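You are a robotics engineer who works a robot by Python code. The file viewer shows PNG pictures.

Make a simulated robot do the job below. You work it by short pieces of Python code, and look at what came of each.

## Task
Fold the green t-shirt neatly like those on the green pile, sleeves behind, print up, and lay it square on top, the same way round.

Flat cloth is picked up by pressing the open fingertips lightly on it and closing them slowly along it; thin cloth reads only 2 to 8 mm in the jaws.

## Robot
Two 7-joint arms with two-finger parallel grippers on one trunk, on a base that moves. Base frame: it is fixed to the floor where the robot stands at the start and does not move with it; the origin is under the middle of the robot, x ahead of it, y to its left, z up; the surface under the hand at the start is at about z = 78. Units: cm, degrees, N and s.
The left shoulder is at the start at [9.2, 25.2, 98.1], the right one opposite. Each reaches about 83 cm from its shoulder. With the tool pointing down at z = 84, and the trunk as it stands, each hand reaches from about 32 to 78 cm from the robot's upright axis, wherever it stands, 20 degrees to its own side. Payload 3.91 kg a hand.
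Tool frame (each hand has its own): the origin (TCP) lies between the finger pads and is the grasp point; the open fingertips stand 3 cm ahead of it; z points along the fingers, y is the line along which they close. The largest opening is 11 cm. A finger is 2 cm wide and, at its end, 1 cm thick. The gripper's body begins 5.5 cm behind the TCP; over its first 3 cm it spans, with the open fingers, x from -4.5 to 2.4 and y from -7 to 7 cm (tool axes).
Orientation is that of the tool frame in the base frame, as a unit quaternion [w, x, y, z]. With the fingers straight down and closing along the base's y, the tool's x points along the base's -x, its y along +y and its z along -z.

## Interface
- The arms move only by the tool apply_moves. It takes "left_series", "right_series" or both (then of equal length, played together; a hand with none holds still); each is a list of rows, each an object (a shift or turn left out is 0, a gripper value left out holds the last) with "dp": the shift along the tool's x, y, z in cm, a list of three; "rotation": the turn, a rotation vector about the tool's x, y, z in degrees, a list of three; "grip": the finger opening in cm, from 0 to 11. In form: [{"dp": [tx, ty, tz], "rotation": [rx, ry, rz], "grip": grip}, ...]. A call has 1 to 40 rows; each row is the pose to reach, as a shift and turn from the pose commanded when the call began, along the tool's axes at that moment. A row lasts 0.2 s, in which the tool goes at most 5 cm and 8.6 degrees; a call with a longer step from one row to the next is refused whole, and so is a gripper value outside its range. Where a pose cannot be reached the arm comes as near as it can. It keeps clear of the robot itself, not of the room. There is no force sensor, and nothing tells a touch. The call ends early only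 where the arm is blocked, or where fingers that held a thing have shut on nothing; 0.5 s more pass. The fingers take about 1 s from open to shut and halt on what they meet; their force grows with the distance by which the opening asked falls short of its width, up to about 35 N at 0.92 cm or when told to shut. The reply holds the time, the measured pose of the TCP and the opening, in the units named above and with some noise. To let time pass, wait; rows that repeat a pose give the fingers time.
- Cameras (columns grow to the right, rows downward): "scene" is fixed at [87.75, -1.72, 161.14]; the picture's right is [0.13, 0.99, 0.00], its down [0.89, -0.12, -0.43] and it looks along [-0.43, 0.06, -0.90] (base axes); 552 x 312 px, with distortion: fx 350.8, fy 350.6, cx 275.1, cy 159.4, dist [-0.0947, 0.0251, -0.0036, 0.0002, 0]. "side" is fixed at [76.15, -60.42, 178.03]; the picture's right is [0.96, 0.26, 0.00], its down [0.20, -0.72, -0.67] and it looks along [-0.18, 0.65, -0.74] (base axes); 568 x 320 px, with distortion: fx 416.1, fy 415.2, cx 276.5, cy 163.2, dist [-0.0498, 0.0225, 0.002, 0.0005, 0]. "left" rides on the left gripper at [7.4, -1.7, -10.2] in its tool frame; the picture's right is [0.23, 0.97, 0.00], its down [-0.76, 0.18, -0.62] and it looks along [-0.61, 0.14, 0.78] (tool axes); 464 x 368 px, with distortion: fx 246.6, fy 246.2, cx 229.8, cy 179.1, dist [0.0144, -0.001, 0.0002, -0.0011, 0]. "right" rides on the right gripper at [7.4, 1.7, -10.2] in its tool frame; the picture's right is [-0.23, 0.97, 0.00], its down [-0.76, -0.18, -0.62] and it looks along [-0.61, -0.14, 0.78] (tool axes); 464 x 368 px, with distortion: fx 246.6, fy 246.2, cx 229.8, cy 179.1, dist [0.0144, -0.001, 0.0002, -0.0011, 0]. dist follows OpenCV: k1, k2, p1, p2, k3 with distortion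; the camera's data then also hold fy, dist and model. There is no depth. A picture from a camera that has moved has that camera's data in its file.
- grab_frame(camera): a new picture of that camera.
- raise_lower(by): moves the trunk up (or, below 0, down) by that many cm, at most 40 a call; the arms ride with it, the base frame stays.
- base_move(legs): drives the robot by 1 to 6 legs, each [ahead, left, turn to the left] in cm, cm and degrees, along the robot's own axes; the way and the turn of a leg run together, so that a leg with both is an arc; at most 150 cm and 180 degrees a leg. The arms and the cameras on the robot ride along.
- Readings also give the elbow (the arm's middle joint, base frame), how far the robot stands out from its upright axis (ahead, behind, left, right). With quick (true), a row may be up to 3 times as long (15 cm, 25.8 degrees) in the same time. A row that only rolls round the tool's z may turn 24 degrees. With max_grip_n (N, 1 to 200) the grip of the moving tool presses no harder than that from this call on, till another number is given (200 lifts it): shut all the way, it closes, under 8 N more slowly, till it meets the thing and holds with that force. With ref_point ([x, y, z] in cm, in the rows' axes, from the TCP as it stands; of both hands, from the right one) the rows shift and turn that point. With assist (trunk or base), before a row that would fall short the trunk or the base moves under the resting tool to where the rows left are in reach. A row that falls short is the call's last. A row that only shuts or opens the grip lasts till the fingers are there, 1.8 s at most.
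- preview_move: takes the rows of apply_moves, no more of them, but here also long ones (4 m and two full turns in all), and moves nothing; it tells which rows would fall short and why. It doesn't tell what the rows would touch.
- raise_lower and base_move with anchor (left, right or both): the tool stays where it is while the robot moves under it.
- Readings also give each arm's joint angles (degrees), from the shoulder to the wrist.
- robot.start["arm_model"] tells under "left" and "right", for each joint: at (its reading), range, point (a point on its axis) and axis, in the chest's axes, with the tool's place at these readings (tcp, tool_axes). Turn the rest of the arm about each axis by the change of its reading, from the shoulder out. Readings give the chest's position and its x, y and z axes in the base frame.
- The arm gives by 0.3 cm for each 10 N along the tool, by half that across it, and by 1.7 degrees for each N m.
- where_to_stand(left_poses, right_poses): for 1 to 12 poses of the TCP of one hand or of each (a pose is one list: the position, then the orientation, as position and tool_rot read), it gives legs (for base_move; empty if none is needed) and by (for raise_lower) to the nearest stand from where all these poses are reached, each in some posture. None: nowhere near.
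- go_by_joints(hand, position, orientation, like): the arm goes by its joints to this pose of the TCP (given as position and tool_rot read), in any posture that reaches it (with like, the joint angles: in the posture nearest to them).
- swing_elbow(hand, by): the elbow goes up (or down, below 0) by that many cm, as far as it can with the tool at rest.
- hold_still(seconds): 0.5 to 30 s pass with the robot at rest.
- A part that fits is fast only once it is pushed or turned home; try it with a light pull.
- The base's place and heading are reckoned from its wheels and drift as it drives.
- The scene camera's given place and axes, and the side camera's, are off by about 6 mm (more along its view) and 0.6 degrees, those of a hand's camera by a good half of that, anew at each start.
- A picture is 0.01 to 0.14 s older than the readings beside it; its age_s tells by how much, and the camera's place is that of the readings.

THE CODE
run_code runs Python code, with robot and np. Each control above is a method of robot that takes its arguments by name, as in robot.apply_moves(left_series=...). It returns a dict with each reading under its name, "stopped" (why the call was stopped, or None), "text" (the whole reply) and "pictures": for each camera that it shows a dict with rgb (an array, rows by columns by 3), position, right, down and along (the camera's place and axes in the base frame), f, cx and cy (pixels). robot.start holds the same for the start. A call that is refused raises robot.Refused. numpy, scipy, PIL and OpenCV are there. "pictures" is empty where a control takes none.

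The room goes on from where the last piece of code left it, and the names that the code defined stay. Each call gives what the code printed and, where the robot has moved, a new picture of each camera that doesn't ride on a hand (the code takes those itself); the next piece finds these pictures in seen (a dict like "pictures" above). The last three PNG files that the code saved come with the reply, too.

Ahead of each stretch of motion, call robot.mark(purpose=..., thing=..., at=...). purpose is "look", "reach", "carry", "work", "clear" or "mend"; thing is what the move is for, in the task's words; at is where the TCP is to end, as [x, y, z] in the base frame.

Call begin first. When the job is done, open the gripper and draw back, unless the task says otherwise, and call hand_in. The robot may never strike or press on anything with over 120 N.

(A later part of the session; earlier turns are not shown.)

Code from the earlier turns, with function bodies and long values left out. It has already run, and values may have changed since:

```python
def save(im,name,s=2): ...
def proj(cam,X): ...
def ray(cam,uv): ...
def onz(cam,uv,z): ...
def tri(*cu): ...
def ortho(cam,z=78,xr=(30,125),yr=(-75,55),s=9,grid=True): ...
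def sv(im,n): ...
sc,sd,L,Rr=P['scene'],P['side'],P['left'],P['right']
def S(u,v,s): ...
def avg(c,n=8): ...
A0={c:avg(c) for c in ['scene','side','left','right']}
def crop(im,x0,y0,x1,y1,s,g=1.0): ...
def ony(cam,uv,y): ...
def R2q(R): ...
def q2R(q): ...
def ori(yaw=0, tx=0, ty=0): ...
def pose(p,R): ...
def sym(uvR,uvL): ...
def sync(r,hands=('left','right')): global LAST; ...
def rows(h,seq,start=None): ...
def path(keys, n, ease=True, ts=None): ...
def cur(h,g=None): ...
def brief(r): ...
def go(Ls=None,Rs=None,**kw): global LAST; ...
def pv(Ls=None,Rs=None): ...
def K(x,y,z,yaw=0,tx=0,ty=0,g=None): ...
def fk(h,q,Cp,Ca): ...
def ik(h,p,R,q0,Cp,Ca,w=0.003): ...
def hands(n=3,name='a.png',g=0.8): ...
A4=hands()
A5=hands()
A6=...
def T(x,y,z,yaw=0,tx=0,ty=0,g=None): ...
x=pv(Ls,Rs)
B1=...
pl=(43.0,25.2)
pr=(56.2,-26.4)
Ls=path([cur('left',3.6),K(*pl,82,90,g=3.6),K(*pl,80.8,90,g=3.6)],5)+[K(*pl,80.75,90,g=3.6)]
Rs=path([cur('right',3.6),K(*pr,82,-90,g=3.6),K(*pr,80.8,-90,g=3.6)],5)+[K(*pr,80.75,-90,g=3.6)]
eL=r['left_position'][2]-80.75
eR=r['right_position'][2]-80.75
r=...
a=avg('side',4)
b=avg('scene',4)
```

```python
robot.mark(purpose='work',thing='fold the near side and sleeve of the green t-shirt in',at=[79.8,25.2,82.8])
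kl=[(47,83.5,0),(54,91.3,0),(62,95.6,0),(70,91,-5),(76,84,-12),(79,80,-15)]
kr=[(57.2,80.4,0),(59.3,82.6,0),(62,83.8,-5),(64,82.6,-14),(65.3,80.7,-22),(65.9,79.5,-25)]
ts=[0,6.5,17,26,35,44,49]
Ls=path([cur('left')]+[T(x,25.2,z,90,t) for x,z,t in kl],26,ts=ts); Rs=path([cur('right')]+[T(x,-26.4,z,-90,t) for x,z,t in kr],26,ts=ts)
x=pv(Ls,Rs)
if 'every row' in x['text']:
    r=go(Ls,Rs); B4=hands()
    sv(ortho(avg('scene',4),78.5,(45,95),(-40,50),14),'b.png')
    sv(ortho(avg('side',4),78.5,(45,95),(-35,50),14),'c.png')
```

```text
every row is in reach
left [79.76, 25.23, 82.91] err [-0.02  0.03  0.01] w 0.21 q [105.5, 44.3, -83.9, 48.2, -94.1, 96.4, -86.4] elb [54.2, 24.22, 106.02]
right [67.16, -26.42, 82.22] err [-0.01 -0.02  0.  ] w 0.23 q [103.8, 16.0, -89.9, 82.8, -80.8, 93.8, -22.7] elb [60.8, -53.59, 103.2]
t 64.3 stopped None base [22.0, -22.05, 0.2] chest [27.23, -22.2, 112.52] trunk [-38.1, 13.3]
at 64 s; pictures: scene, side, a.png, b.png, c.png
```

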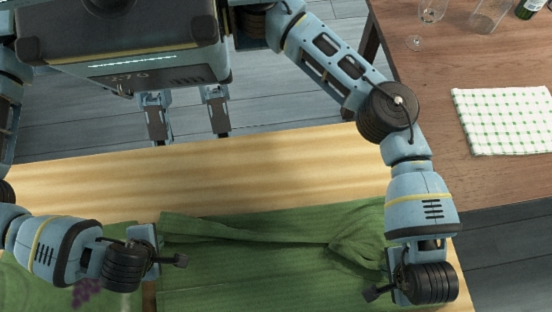

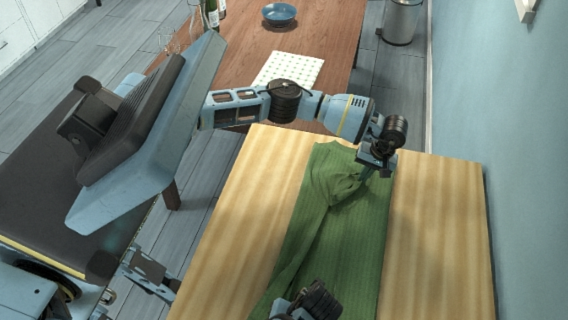

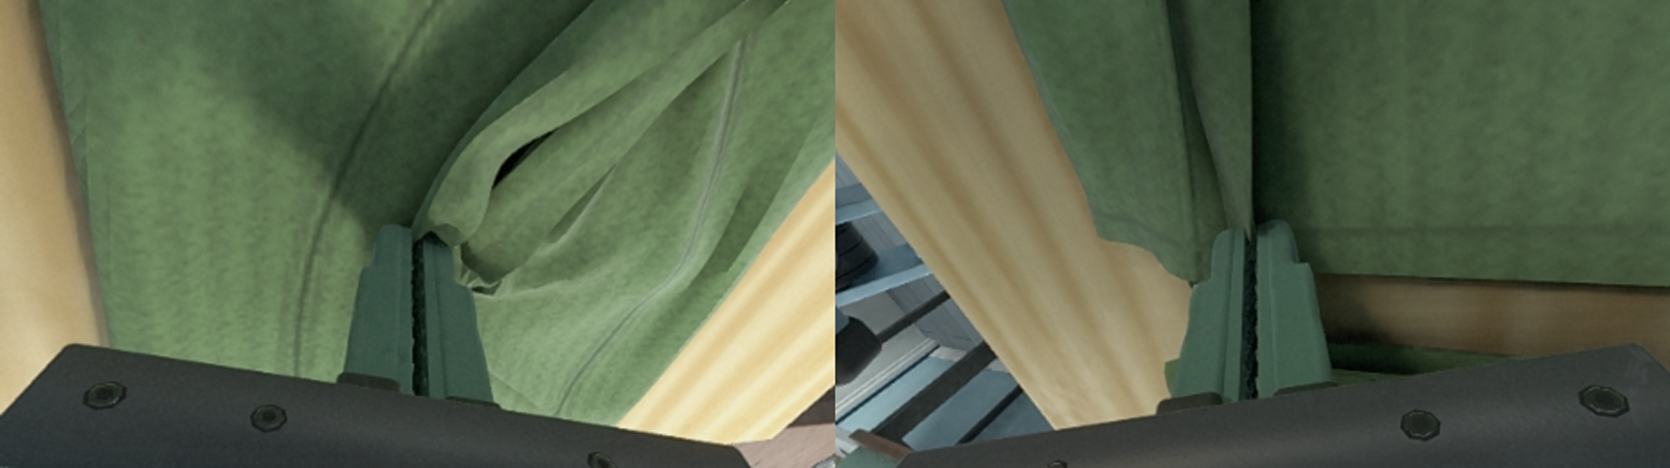

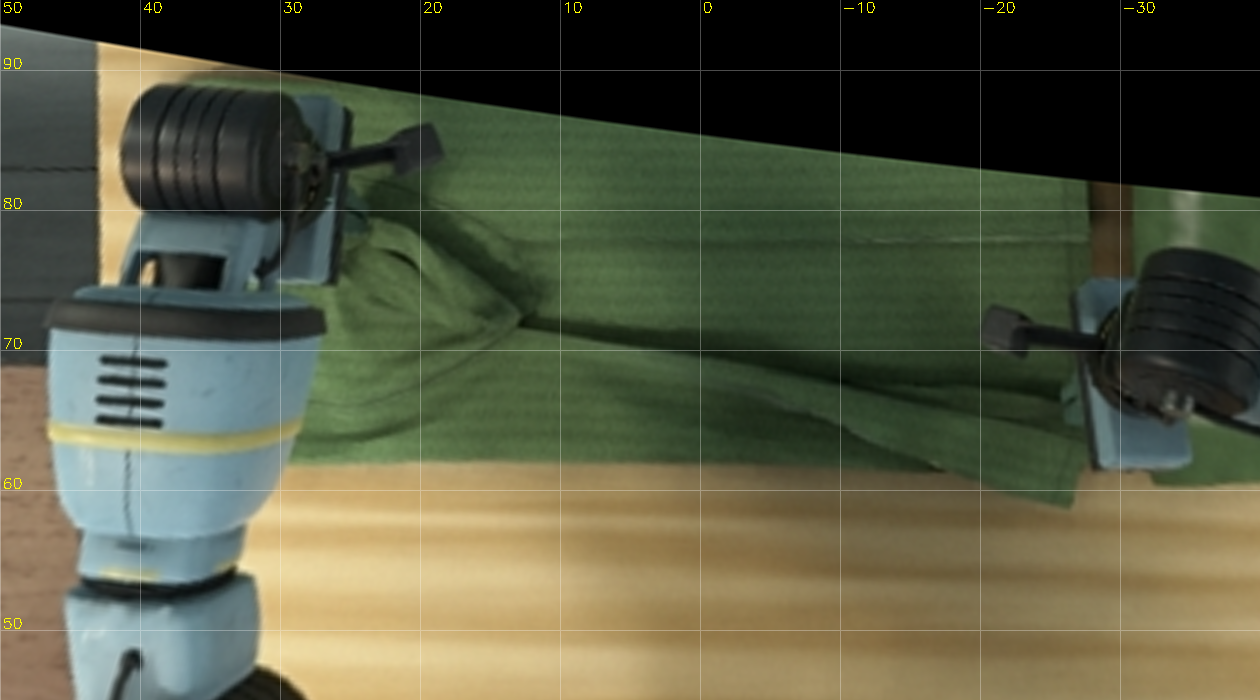

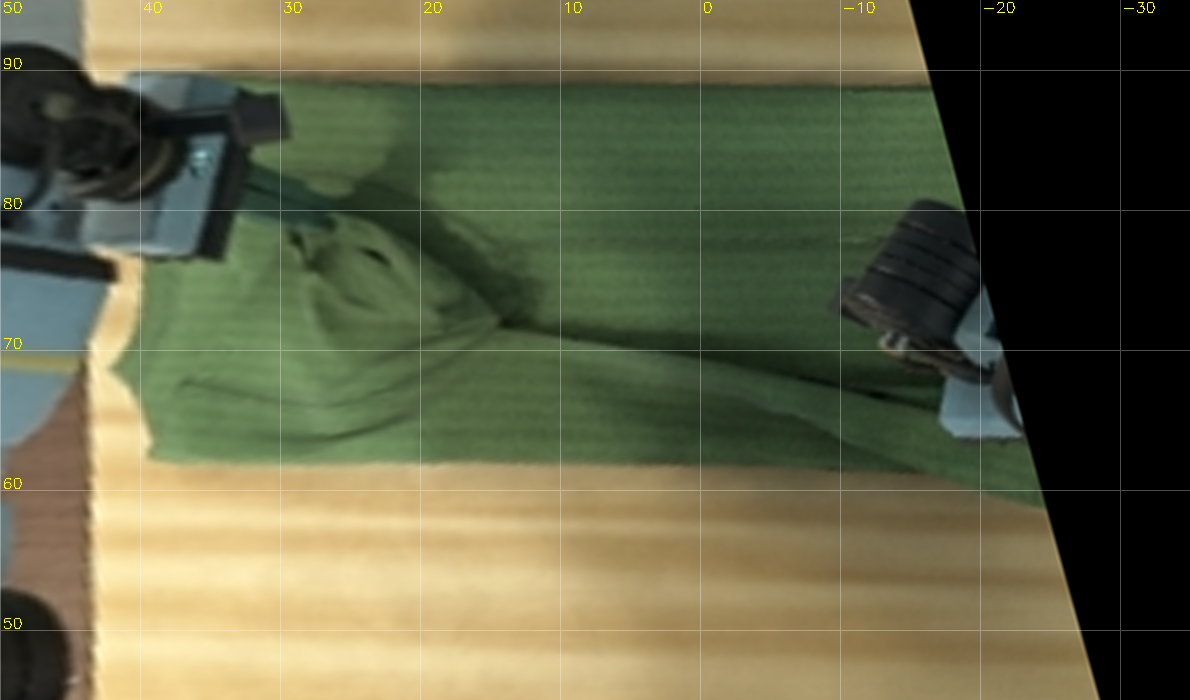

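```python
b=avg('scene',10); a=avg('side',10); c=avg('right',6); d=avg('left',6)
def enh(im,lo=1,hi=99.5):
    g=im.astype(float); l,h=np.percentile(g[...,1],[lo,hi]); return np.clip((g-l*0.6)/(h-l*0.6)*255,0,255).astype(np.uint8)
sv(np.vstack([enh(crop(b['rgb'],140,195,280,275,9),1,70),enh(crop(b['rgb'],280,190,420,290,9),1,80)]),'a.png')
sv(np.hstack([enh(crop(c['rgb'],60,0,300,220,3.2),1,80),enh(crop(d['rgb'],200,0,464,220,3.2),1,85)]),'b.png')
sv(enh(crop(a['rgb'],240,130,400,320,6),1,75),'c.png')
```

```text
at 64 s; pictures: a.png, b.png, c.png
```

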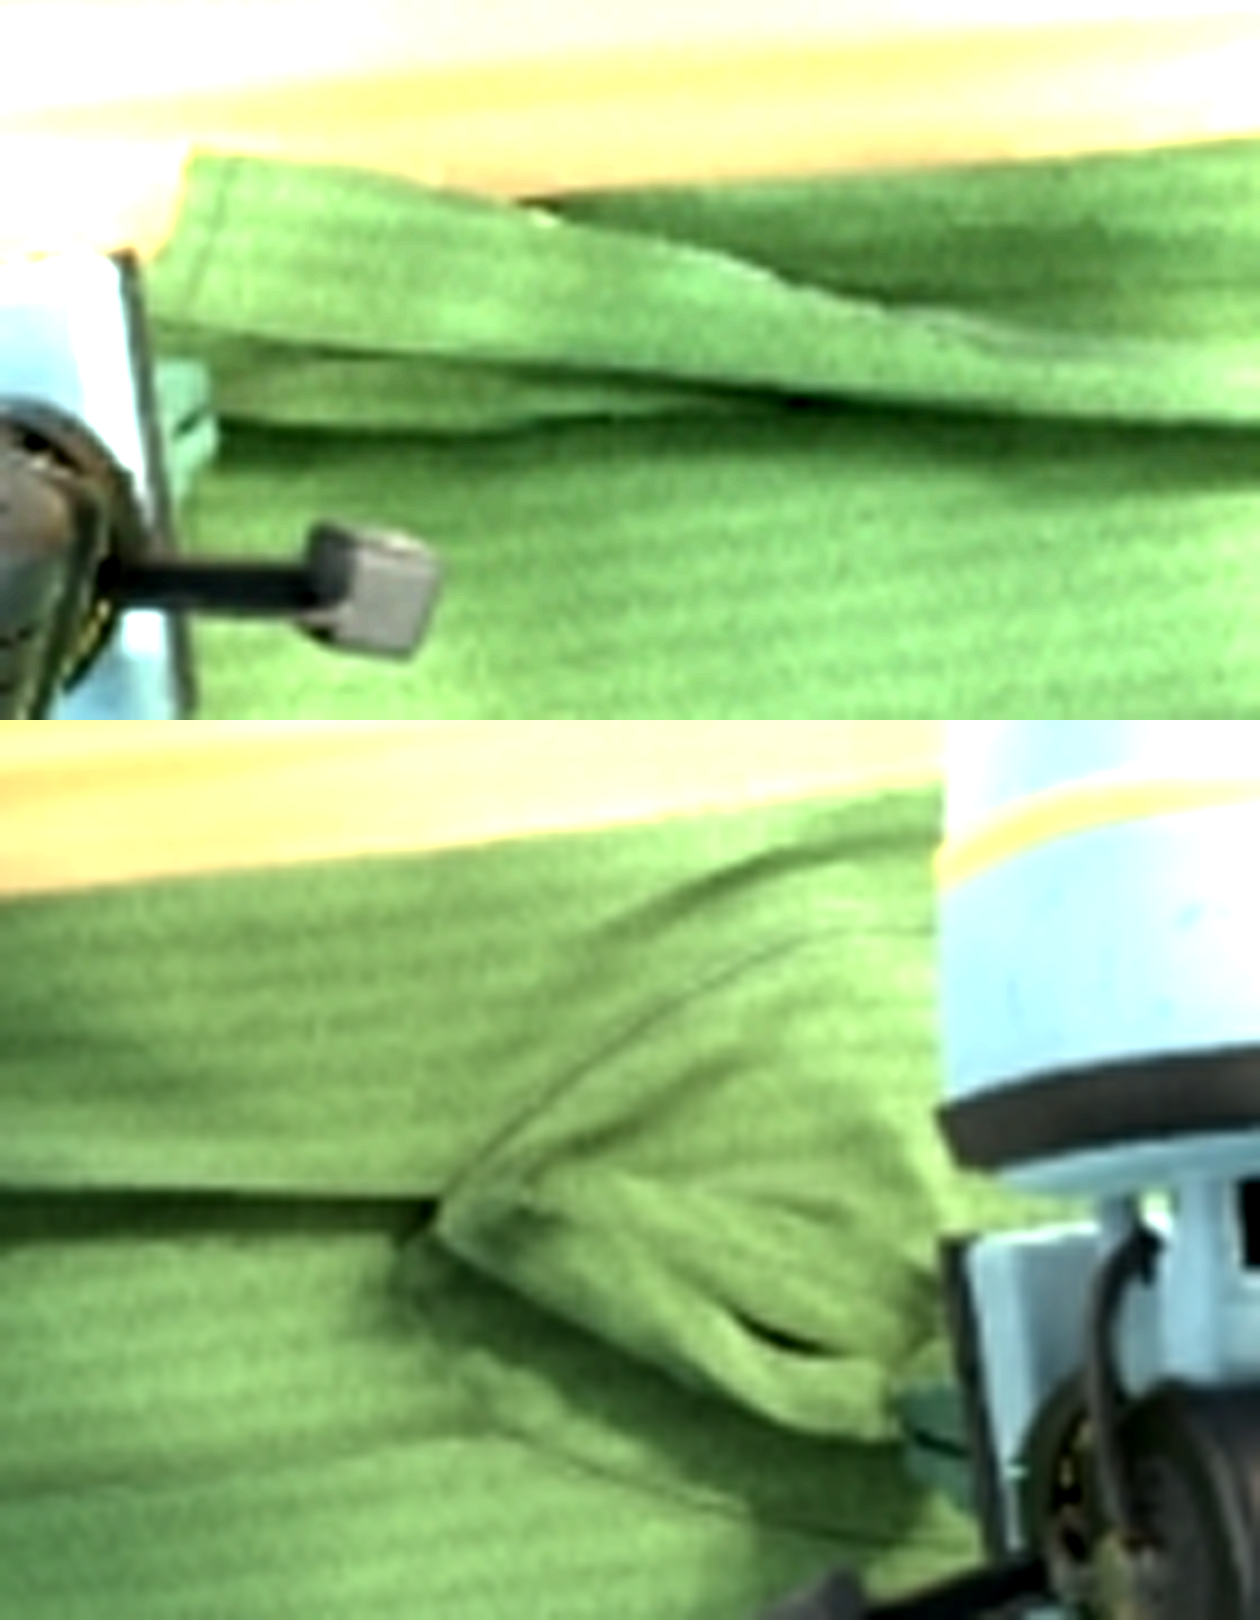

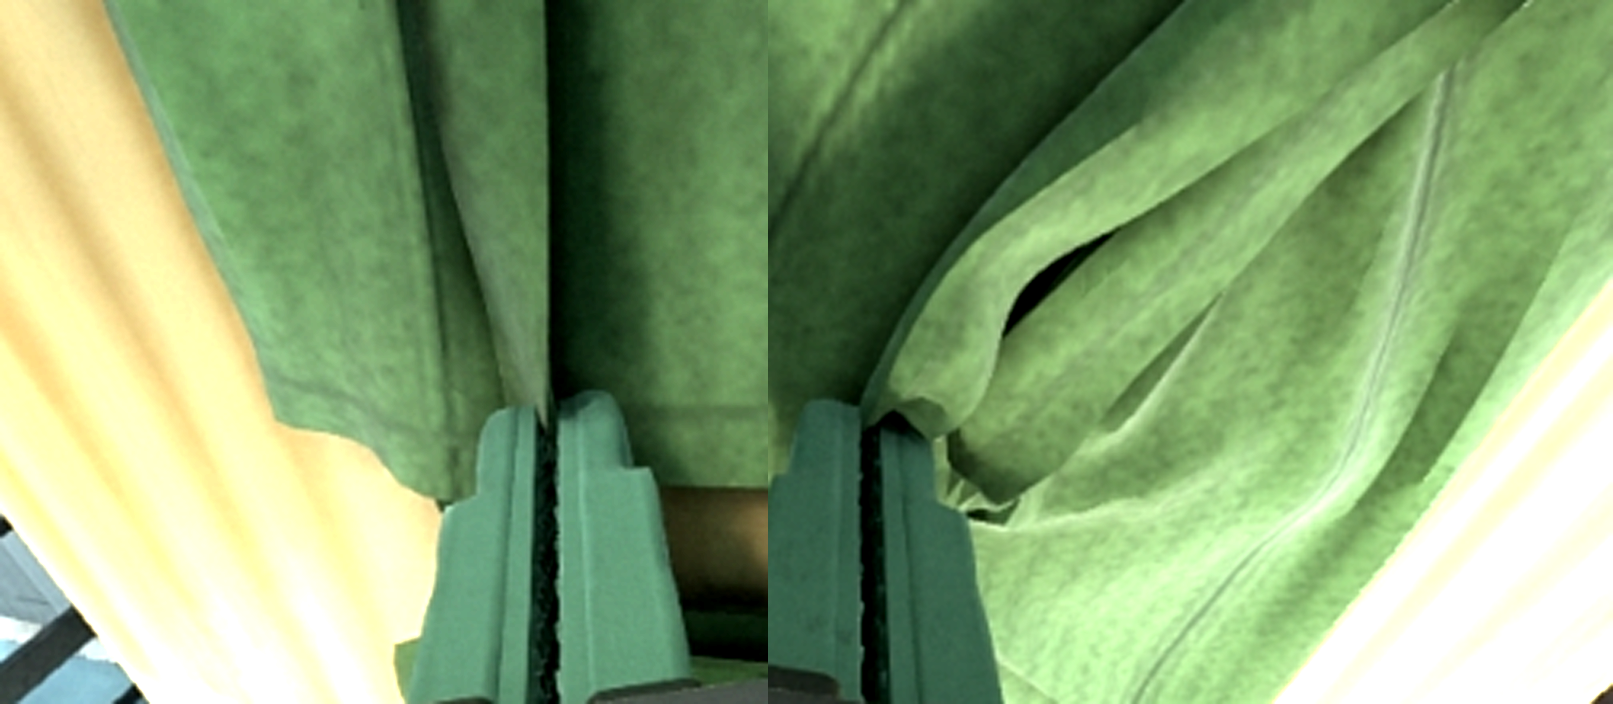

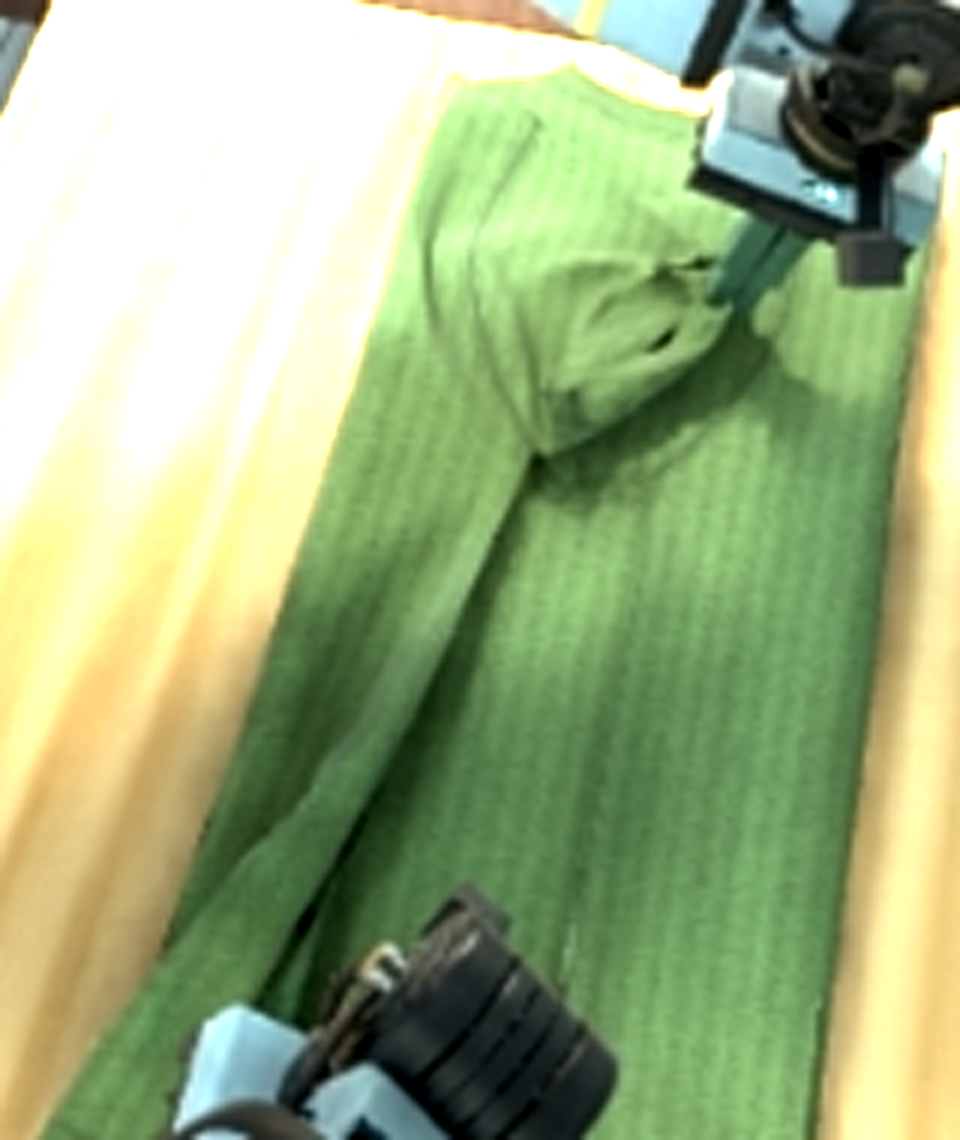

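```python
Ls=path([cur('left'),T(79.8,25.2,80.6,90,-15),T(80.7,25.2,80.0,90,-15)],9); Rs=path([cur('right'),T(69,-26.5,80.8,-90,-25),T(71.8,-26.6,79.7,-90,-25)],9)
x=pv(Ls,Rs)
def views(xr=(50,95),yr=(-40,50),z=78.5,s=14):
    b=avg('scene',5); a=avg('side',5)
    f=lambda im: np.clip((im.astype(float)-20)*1.55,0,255).astype(np.uint8)
    sv(np.vstack([f(ortho(b,z,xr,yr,s)),f(ortho(a,z,xr,yr,s))]),'b.png'); return b,a
if 'every row' in x['text']:
    r=go(Ls,Rs); B5=hands(); views()
```

```text
every row is in reach
left [81.46, 25.24, 82.94] err [-0.02  0.04  0.04] w 0.21 q [106.5, 39.0, -84.2, 38.2, -94.7, 96.5, -91.1] elb [56.12, 21.7, 106.09]
right [73.0, -26.6, 82.44] err [-0.07 -0.    0.02] w 0.23 q [105.3, 10.1, -89.3, 65.2, -80.7, 97.1, -34.1] elb [61.5, -50.19, 103.9]
t 66.6 stopped None base [21.99, -22.05, 0.2] chest [27.21, -22.18, 112.52] trunk [-38.1, 13.3]
at 67 s; pictures: scene, side, a.png, b.png
```

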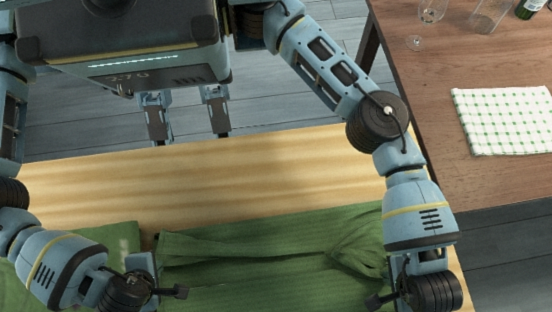

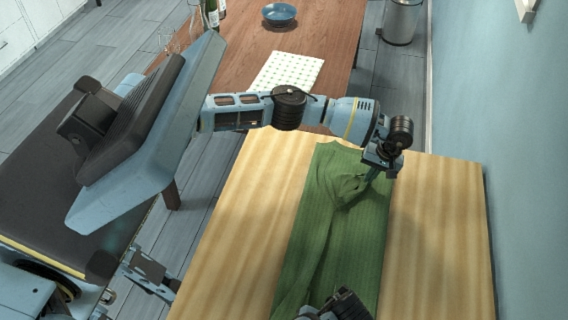

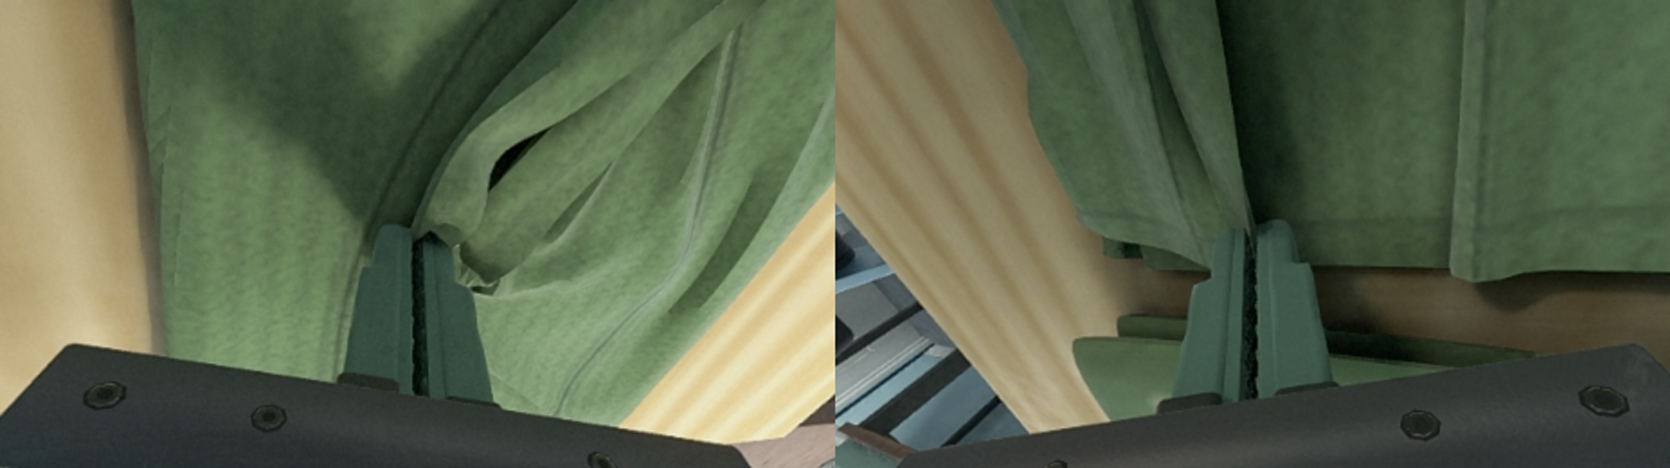

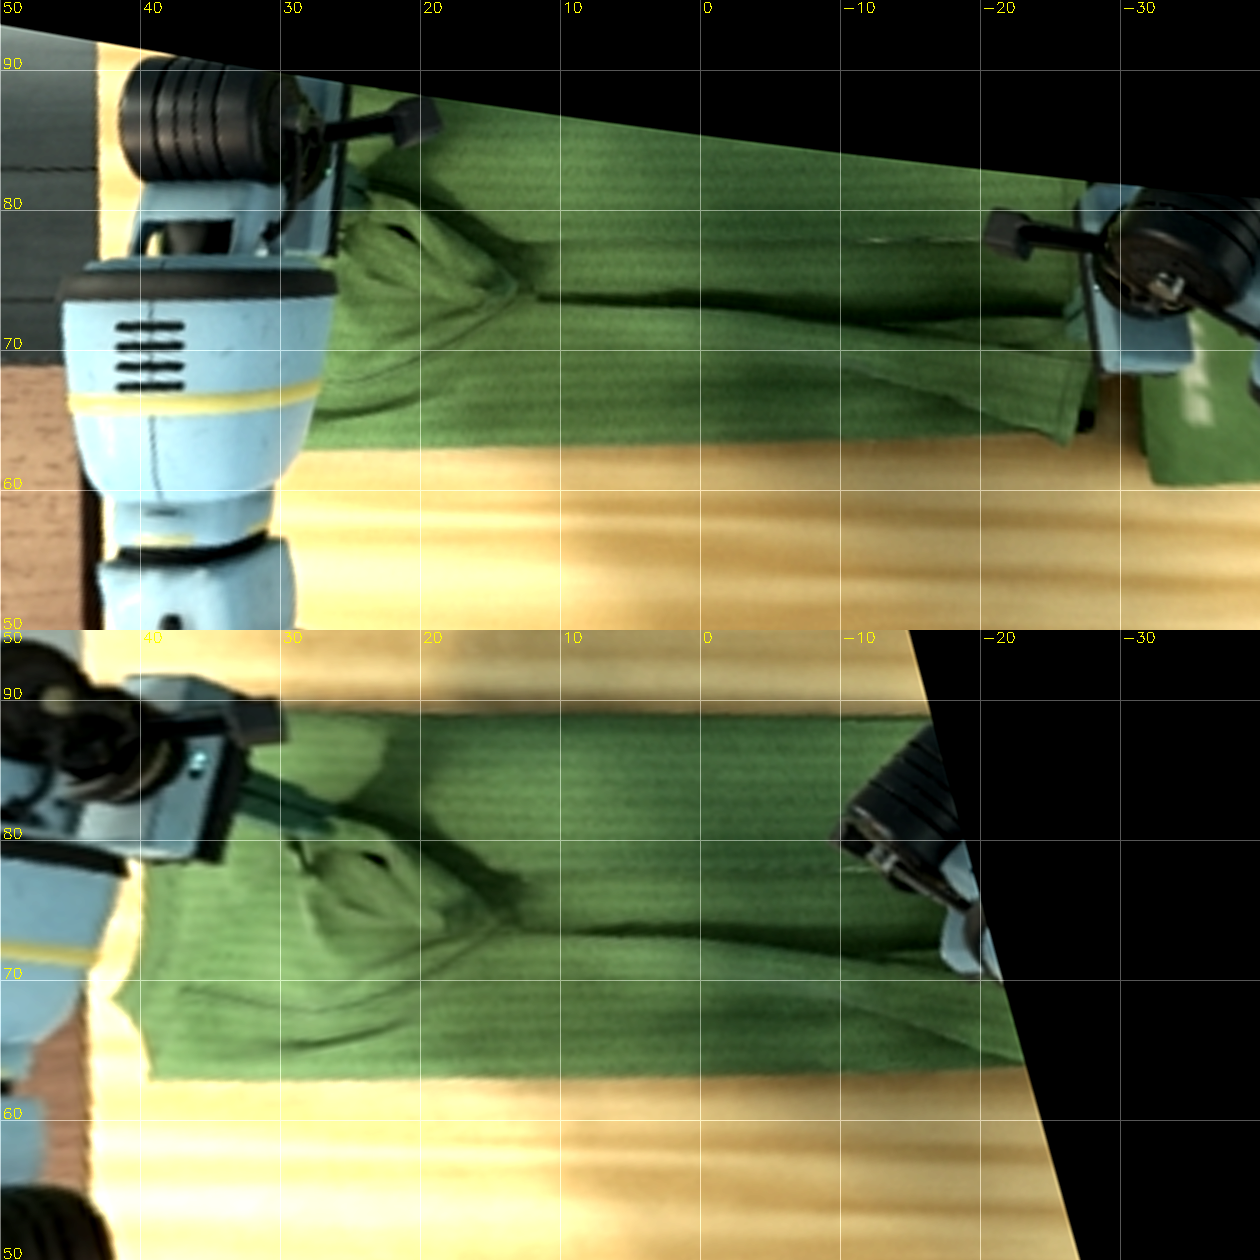

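```python
robot.mark(purpose='clear',thing='second fold of the green t-shirt',at=[84,22,92])
kl=[(80.75,80.05,-14,1.3),(80.8,80.1,-12,2.2),(81.2,80.1,-7,2.4),(82.2,80.0,-1,2.4),(83.4,80.0,5,2.4),(84.6,80.1,10,2.4),(85.6,80.8,12,2.4),(86,82.6,12,2.6),(85.5,85,12,3),(84,87.5,11,3.5),(82.5,89.5,9,4),(82,90,8,4)]
kr=[(71.85,79.75,-24,1.3),(71.9,79.8,-21,2.2),(72.3,79.7,-15,2.4),(73.2,79.6,-8,2.4),(74.3,79.5,-1,2.4),(75.4,79.6,6,2.4),(76.3,80.4,10,2.4),(76.6,82.4,10,2.6),(76,85,8,3),(74.5,87.5,5,3.5),(73,89.5,2,4),(72.5,90,0,4)]
Ls=[T(x,25.2,z,90,t,g=g) for x,z,t,g in kl]; Rs=[T(x,-26.6,z,-90,t,g=g) for x,z,t,g in kr]
x=pv(Ls,Rs)
if 'every row' in x['text']:
    r=go(Ls,Rs); B6=hands(); views()
    sv(np.hstack([ortho(B6['left'],78.8,(55,95),(10,45),18),ortho(B6['right'],78.6,(55,95),(-45,-15),18)]),'c.png')
```

```text
every row is in reach
left [81.61, 25.24, 93.02] err [0.03 0.04 0.05] w 4.01 q [110.5, 58.6, -77.0, 73.9, -97.9, 87.0, -75.4] elb [48.6, 29.98, 109.61]
right [72.47, -26.63, 93.05] err [-0.03 -0.03  0.05] w 4.03 q [117.5, 19.3, -88.2, 94.0, -91.0, 91.5, -15.2] elb [61.39, -55.48, 111.3]
t 69.5 stopped None base [22.0, -22.05, 0.2] chest [27.2, -22.17, 112.67] trunk [-38.1, 13.3]
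at 69 s; pictures: scene, side, a.png, b.png, c.png
```

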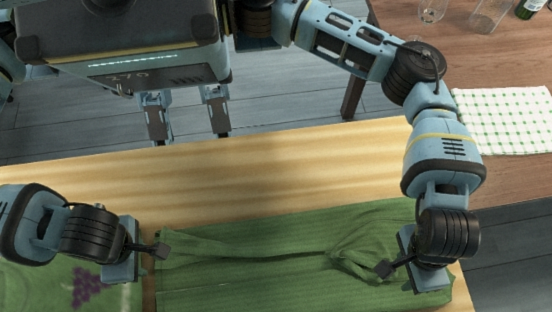

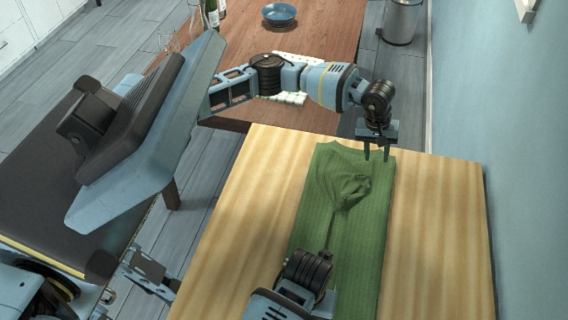

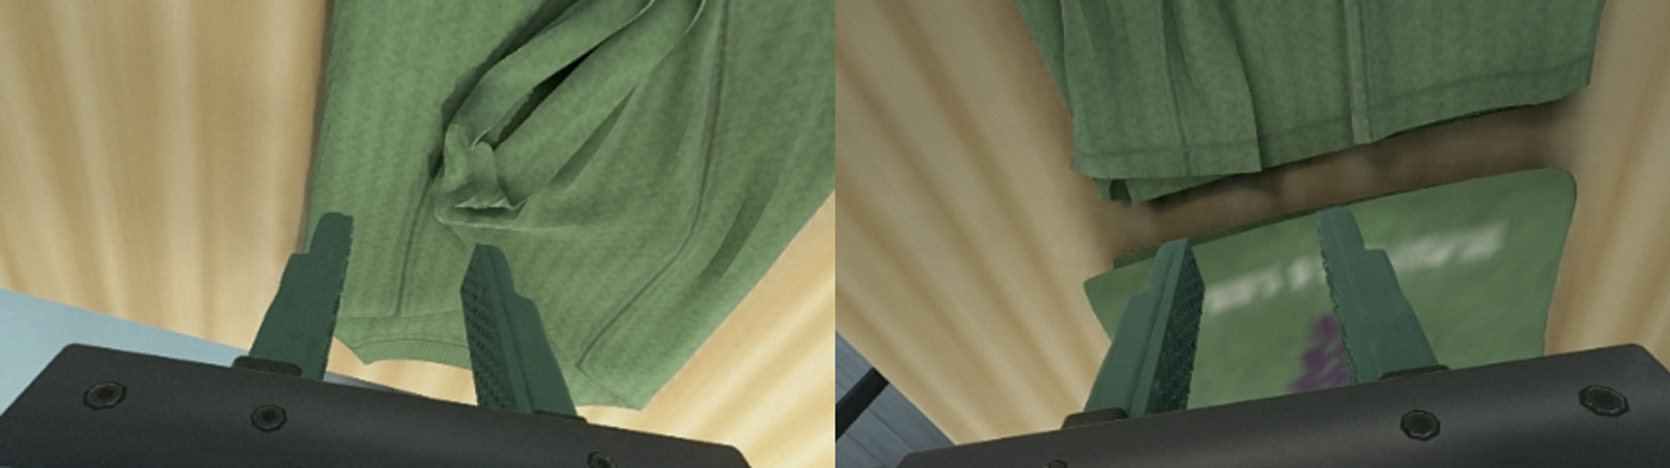

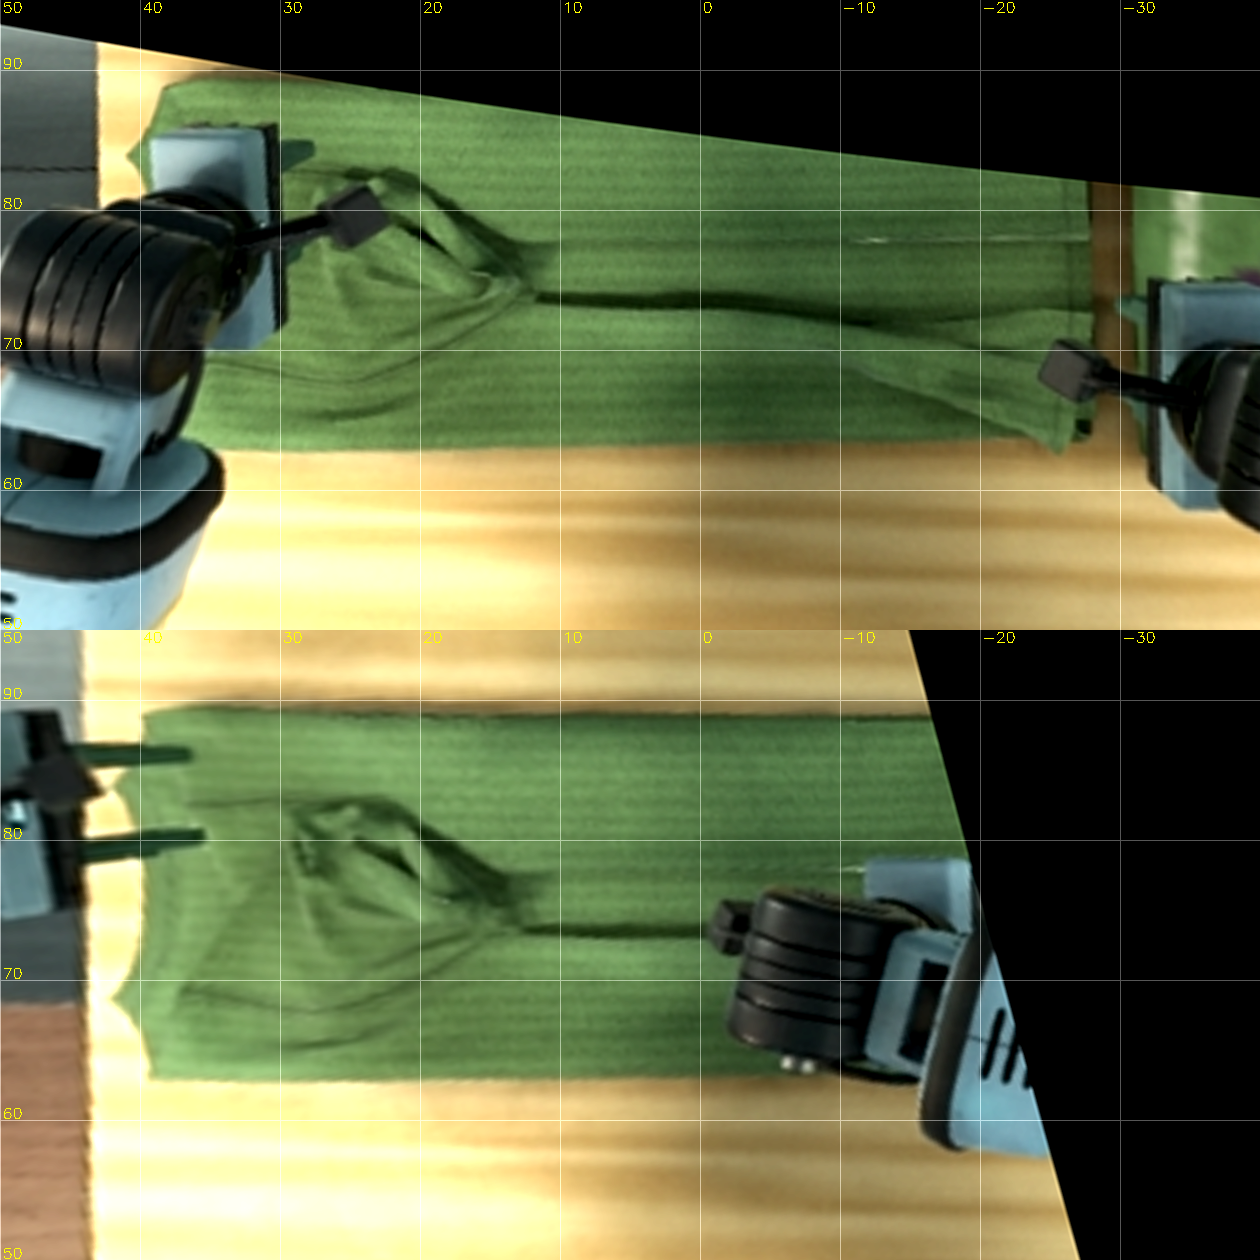

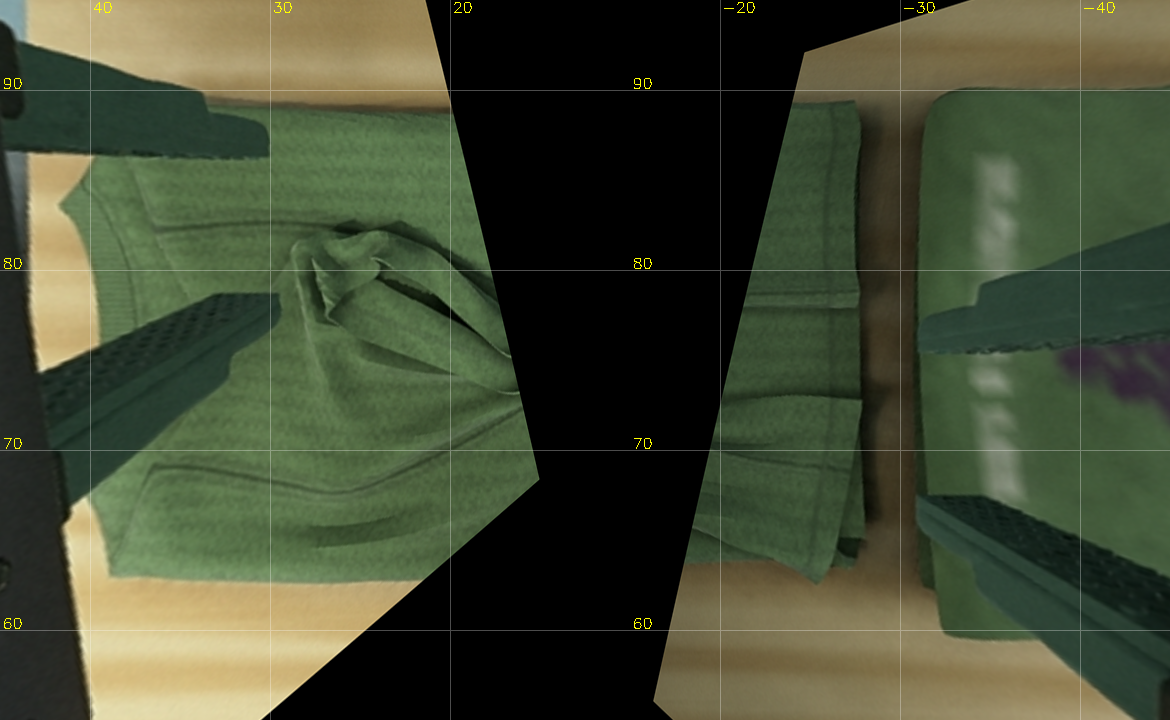

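```python
b=avg('scene',10); a=avg('side',10); c=avg('right',6); d=avg('left',6)
f=lambda im: np.clip((im.astype(float)-25)*1.7,0,255).astype(np.uint8)
sv(f(crop(d['rgb'],220,0,420,150,6)),'a.png')
sv(np.hstack([f(crop(a['rgb'],320,160,390,220,10)),f(crop(b['rgb'],320,235,400,295,10))]),'b.png')
sv(f(crop(c['rgb'],90,0,270,140,6)),'c.png')
```

```text
at 69 s; pictures: a.png, b.png, c.png
```

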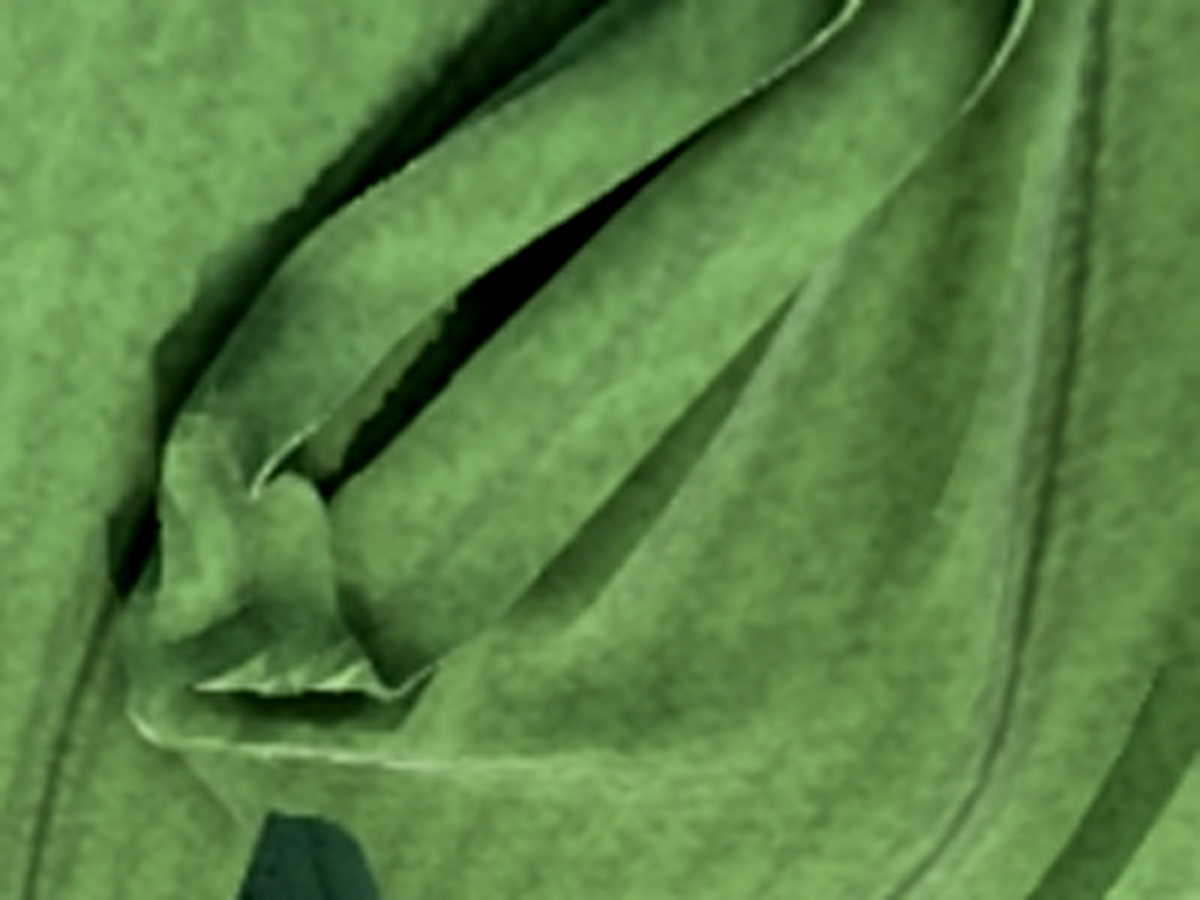

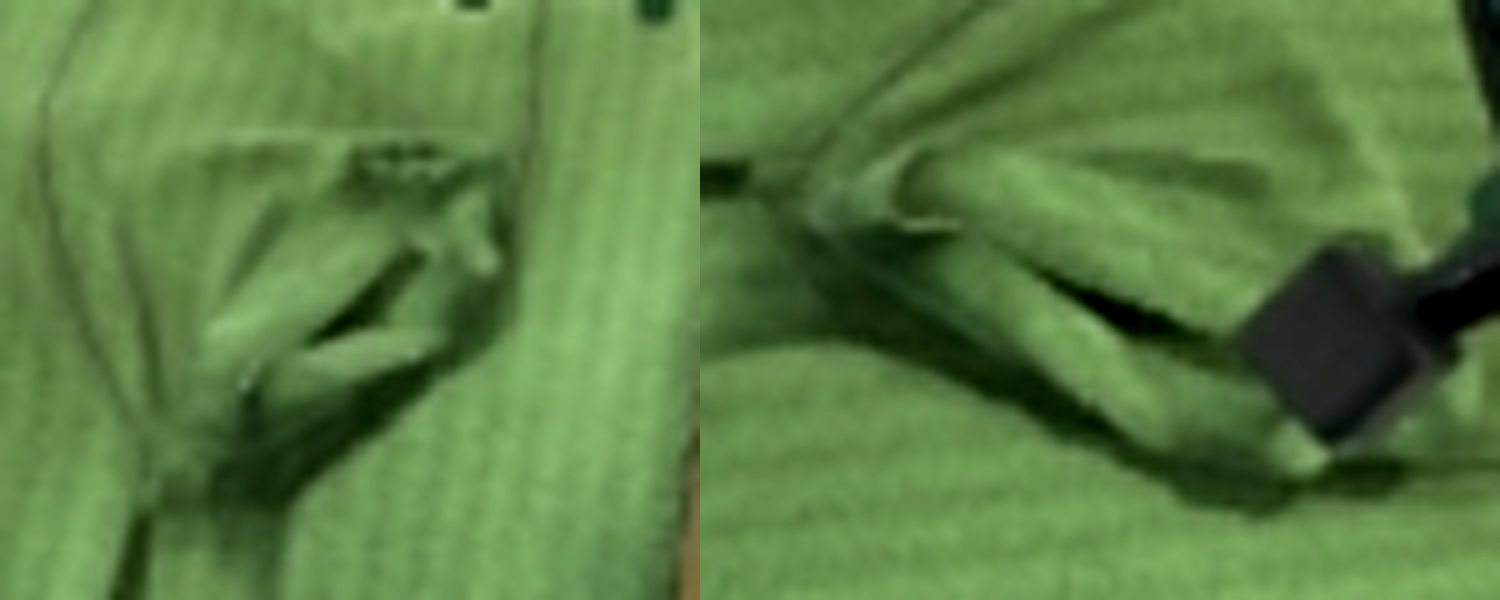

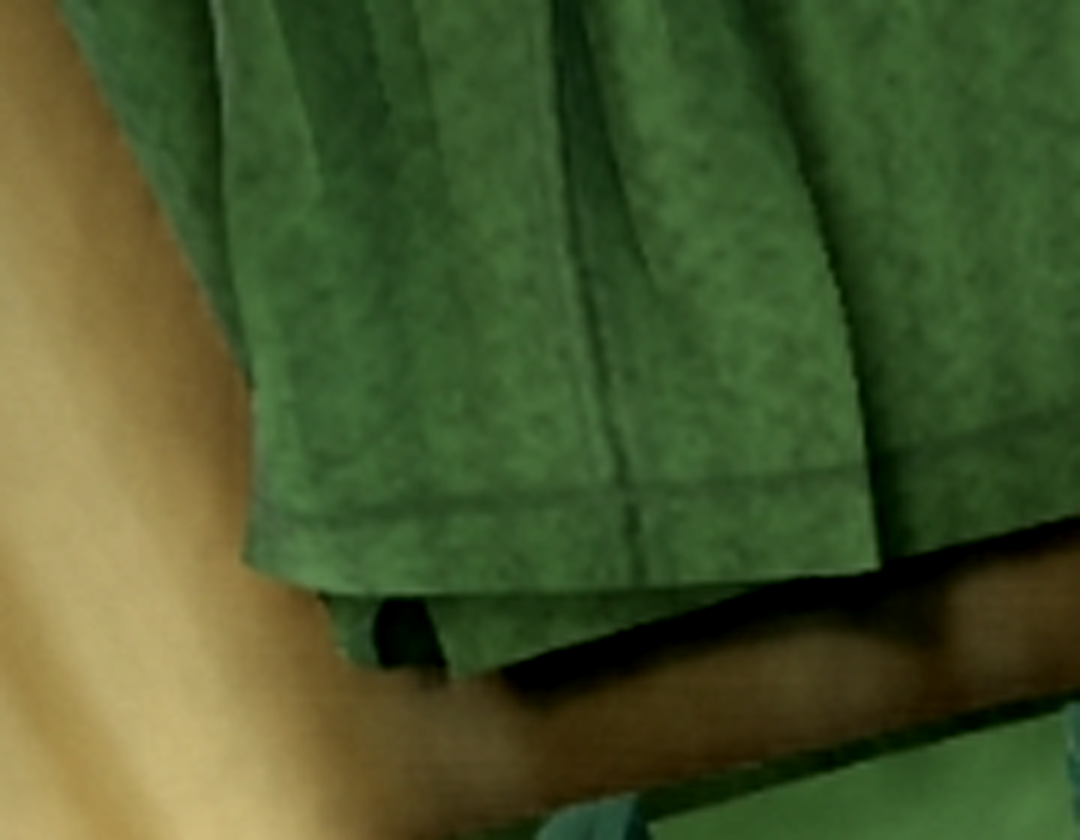

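```python
def C(x0,y0,s,u,v): return (x0+(u+.5)/s-.5,y0+(v+.5)/s-.5)
Dl=lambda u,v:(d,C(220,0,6,u,v)); Sd=lambda u,v:(a,C(320,160,10,u,v)); Sc=lambda u,v:(b,C(320,235,10,u-700,v))
print('bright knob',tri(Dl(190,425),Sd(487,265),Sc(1300,455)))
print('slit centre',tri(Dl(520,265),Sd(360,315),Sc(1140,315)))
print('slit centre (no side)',tri(Dl(520,265),Sc(1140,315)))
print('tip',tri(Dl(400,695),Sd(360,160)))
print('low cuff curl',tri(Dl(855,5),Sd(245,385),Sc(930,225)))
print('armpit',tri(Sd(150,505),Sc(760,180)))
print('shoulder seam end (flat ref)',tri((d,S(580,362,1.8)),(a,(proj(a,[69.2,37,78.5])[0],proj(a,[69.2,37,78.5])[1]))))
print('hem pleat corner',tri((c,C(90,0,6,245,565)),(b,tuple(proj(b,[62.7,-25.5,78.5])))))
```

```text
bright knob (array([81.98, 22.88, 80.58]), [0.33, 0.06, 0.37])
slit centre (array([78.45, 19.92, 80.63]), [0.3, 0.14, 0.3])
slit centre (no side) (array([77.96, 20.47, 77.58]), [0.16, 0.16])
tip (array([77.68, 26.17, 80.53]), [0.06, 0.06])
low cuff curl (array([75.69, 16.18, 80.5 ]), [0.57, 0.31, 0.83])
armpit (array([73.94, 11.81, 80.05]), [0.22, 0.22])
shoulder seam end (flat ref) (array([69.35, 35.7 , 79.61]), [0.17, 0.17])
hem pleat corner (array([ 63.06, -25.15,  79.68]), [0.01, 0.01])
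at 69 s; pictures: none, as the robot has not moved
```

```python
g=lambda im,gm=0.6:(255*(im/255.)**gm).astype(np.uint8)
sv(np.hstack([g(crop(A0['scene']['rgb'],0,0,130,170,5)),g(crop(A5['right']['rgb'],0,100,170,270,5))]),'a.png')
print('leg',onz(sc,(107,88),0).round(1),'caster',onz(sc,(8,97),2).round(1),'edge',onz(sc,(12,45),75).round(1),onz(sc,(2,100),75).round(1))
sv(np.vstack([np.hstack([g(A6['right']['rgb'][:260]),g(A4['right']['rgb'][:260])]),np.hstack([g(B5['right']['rgb'][:260]),g(B1['right']['rgb'][:260])])]).repeat(2,0).repeat(2,1),'b.png')
```

```text
leg [-47.2 -82.3   0. ] caster [ -47.9 -140.9    2. ] edge [ -8.3 -80.6  75. ] [ 15.2 -78.8  75. ]
at 69 s; pictures: a.png, b.png
```

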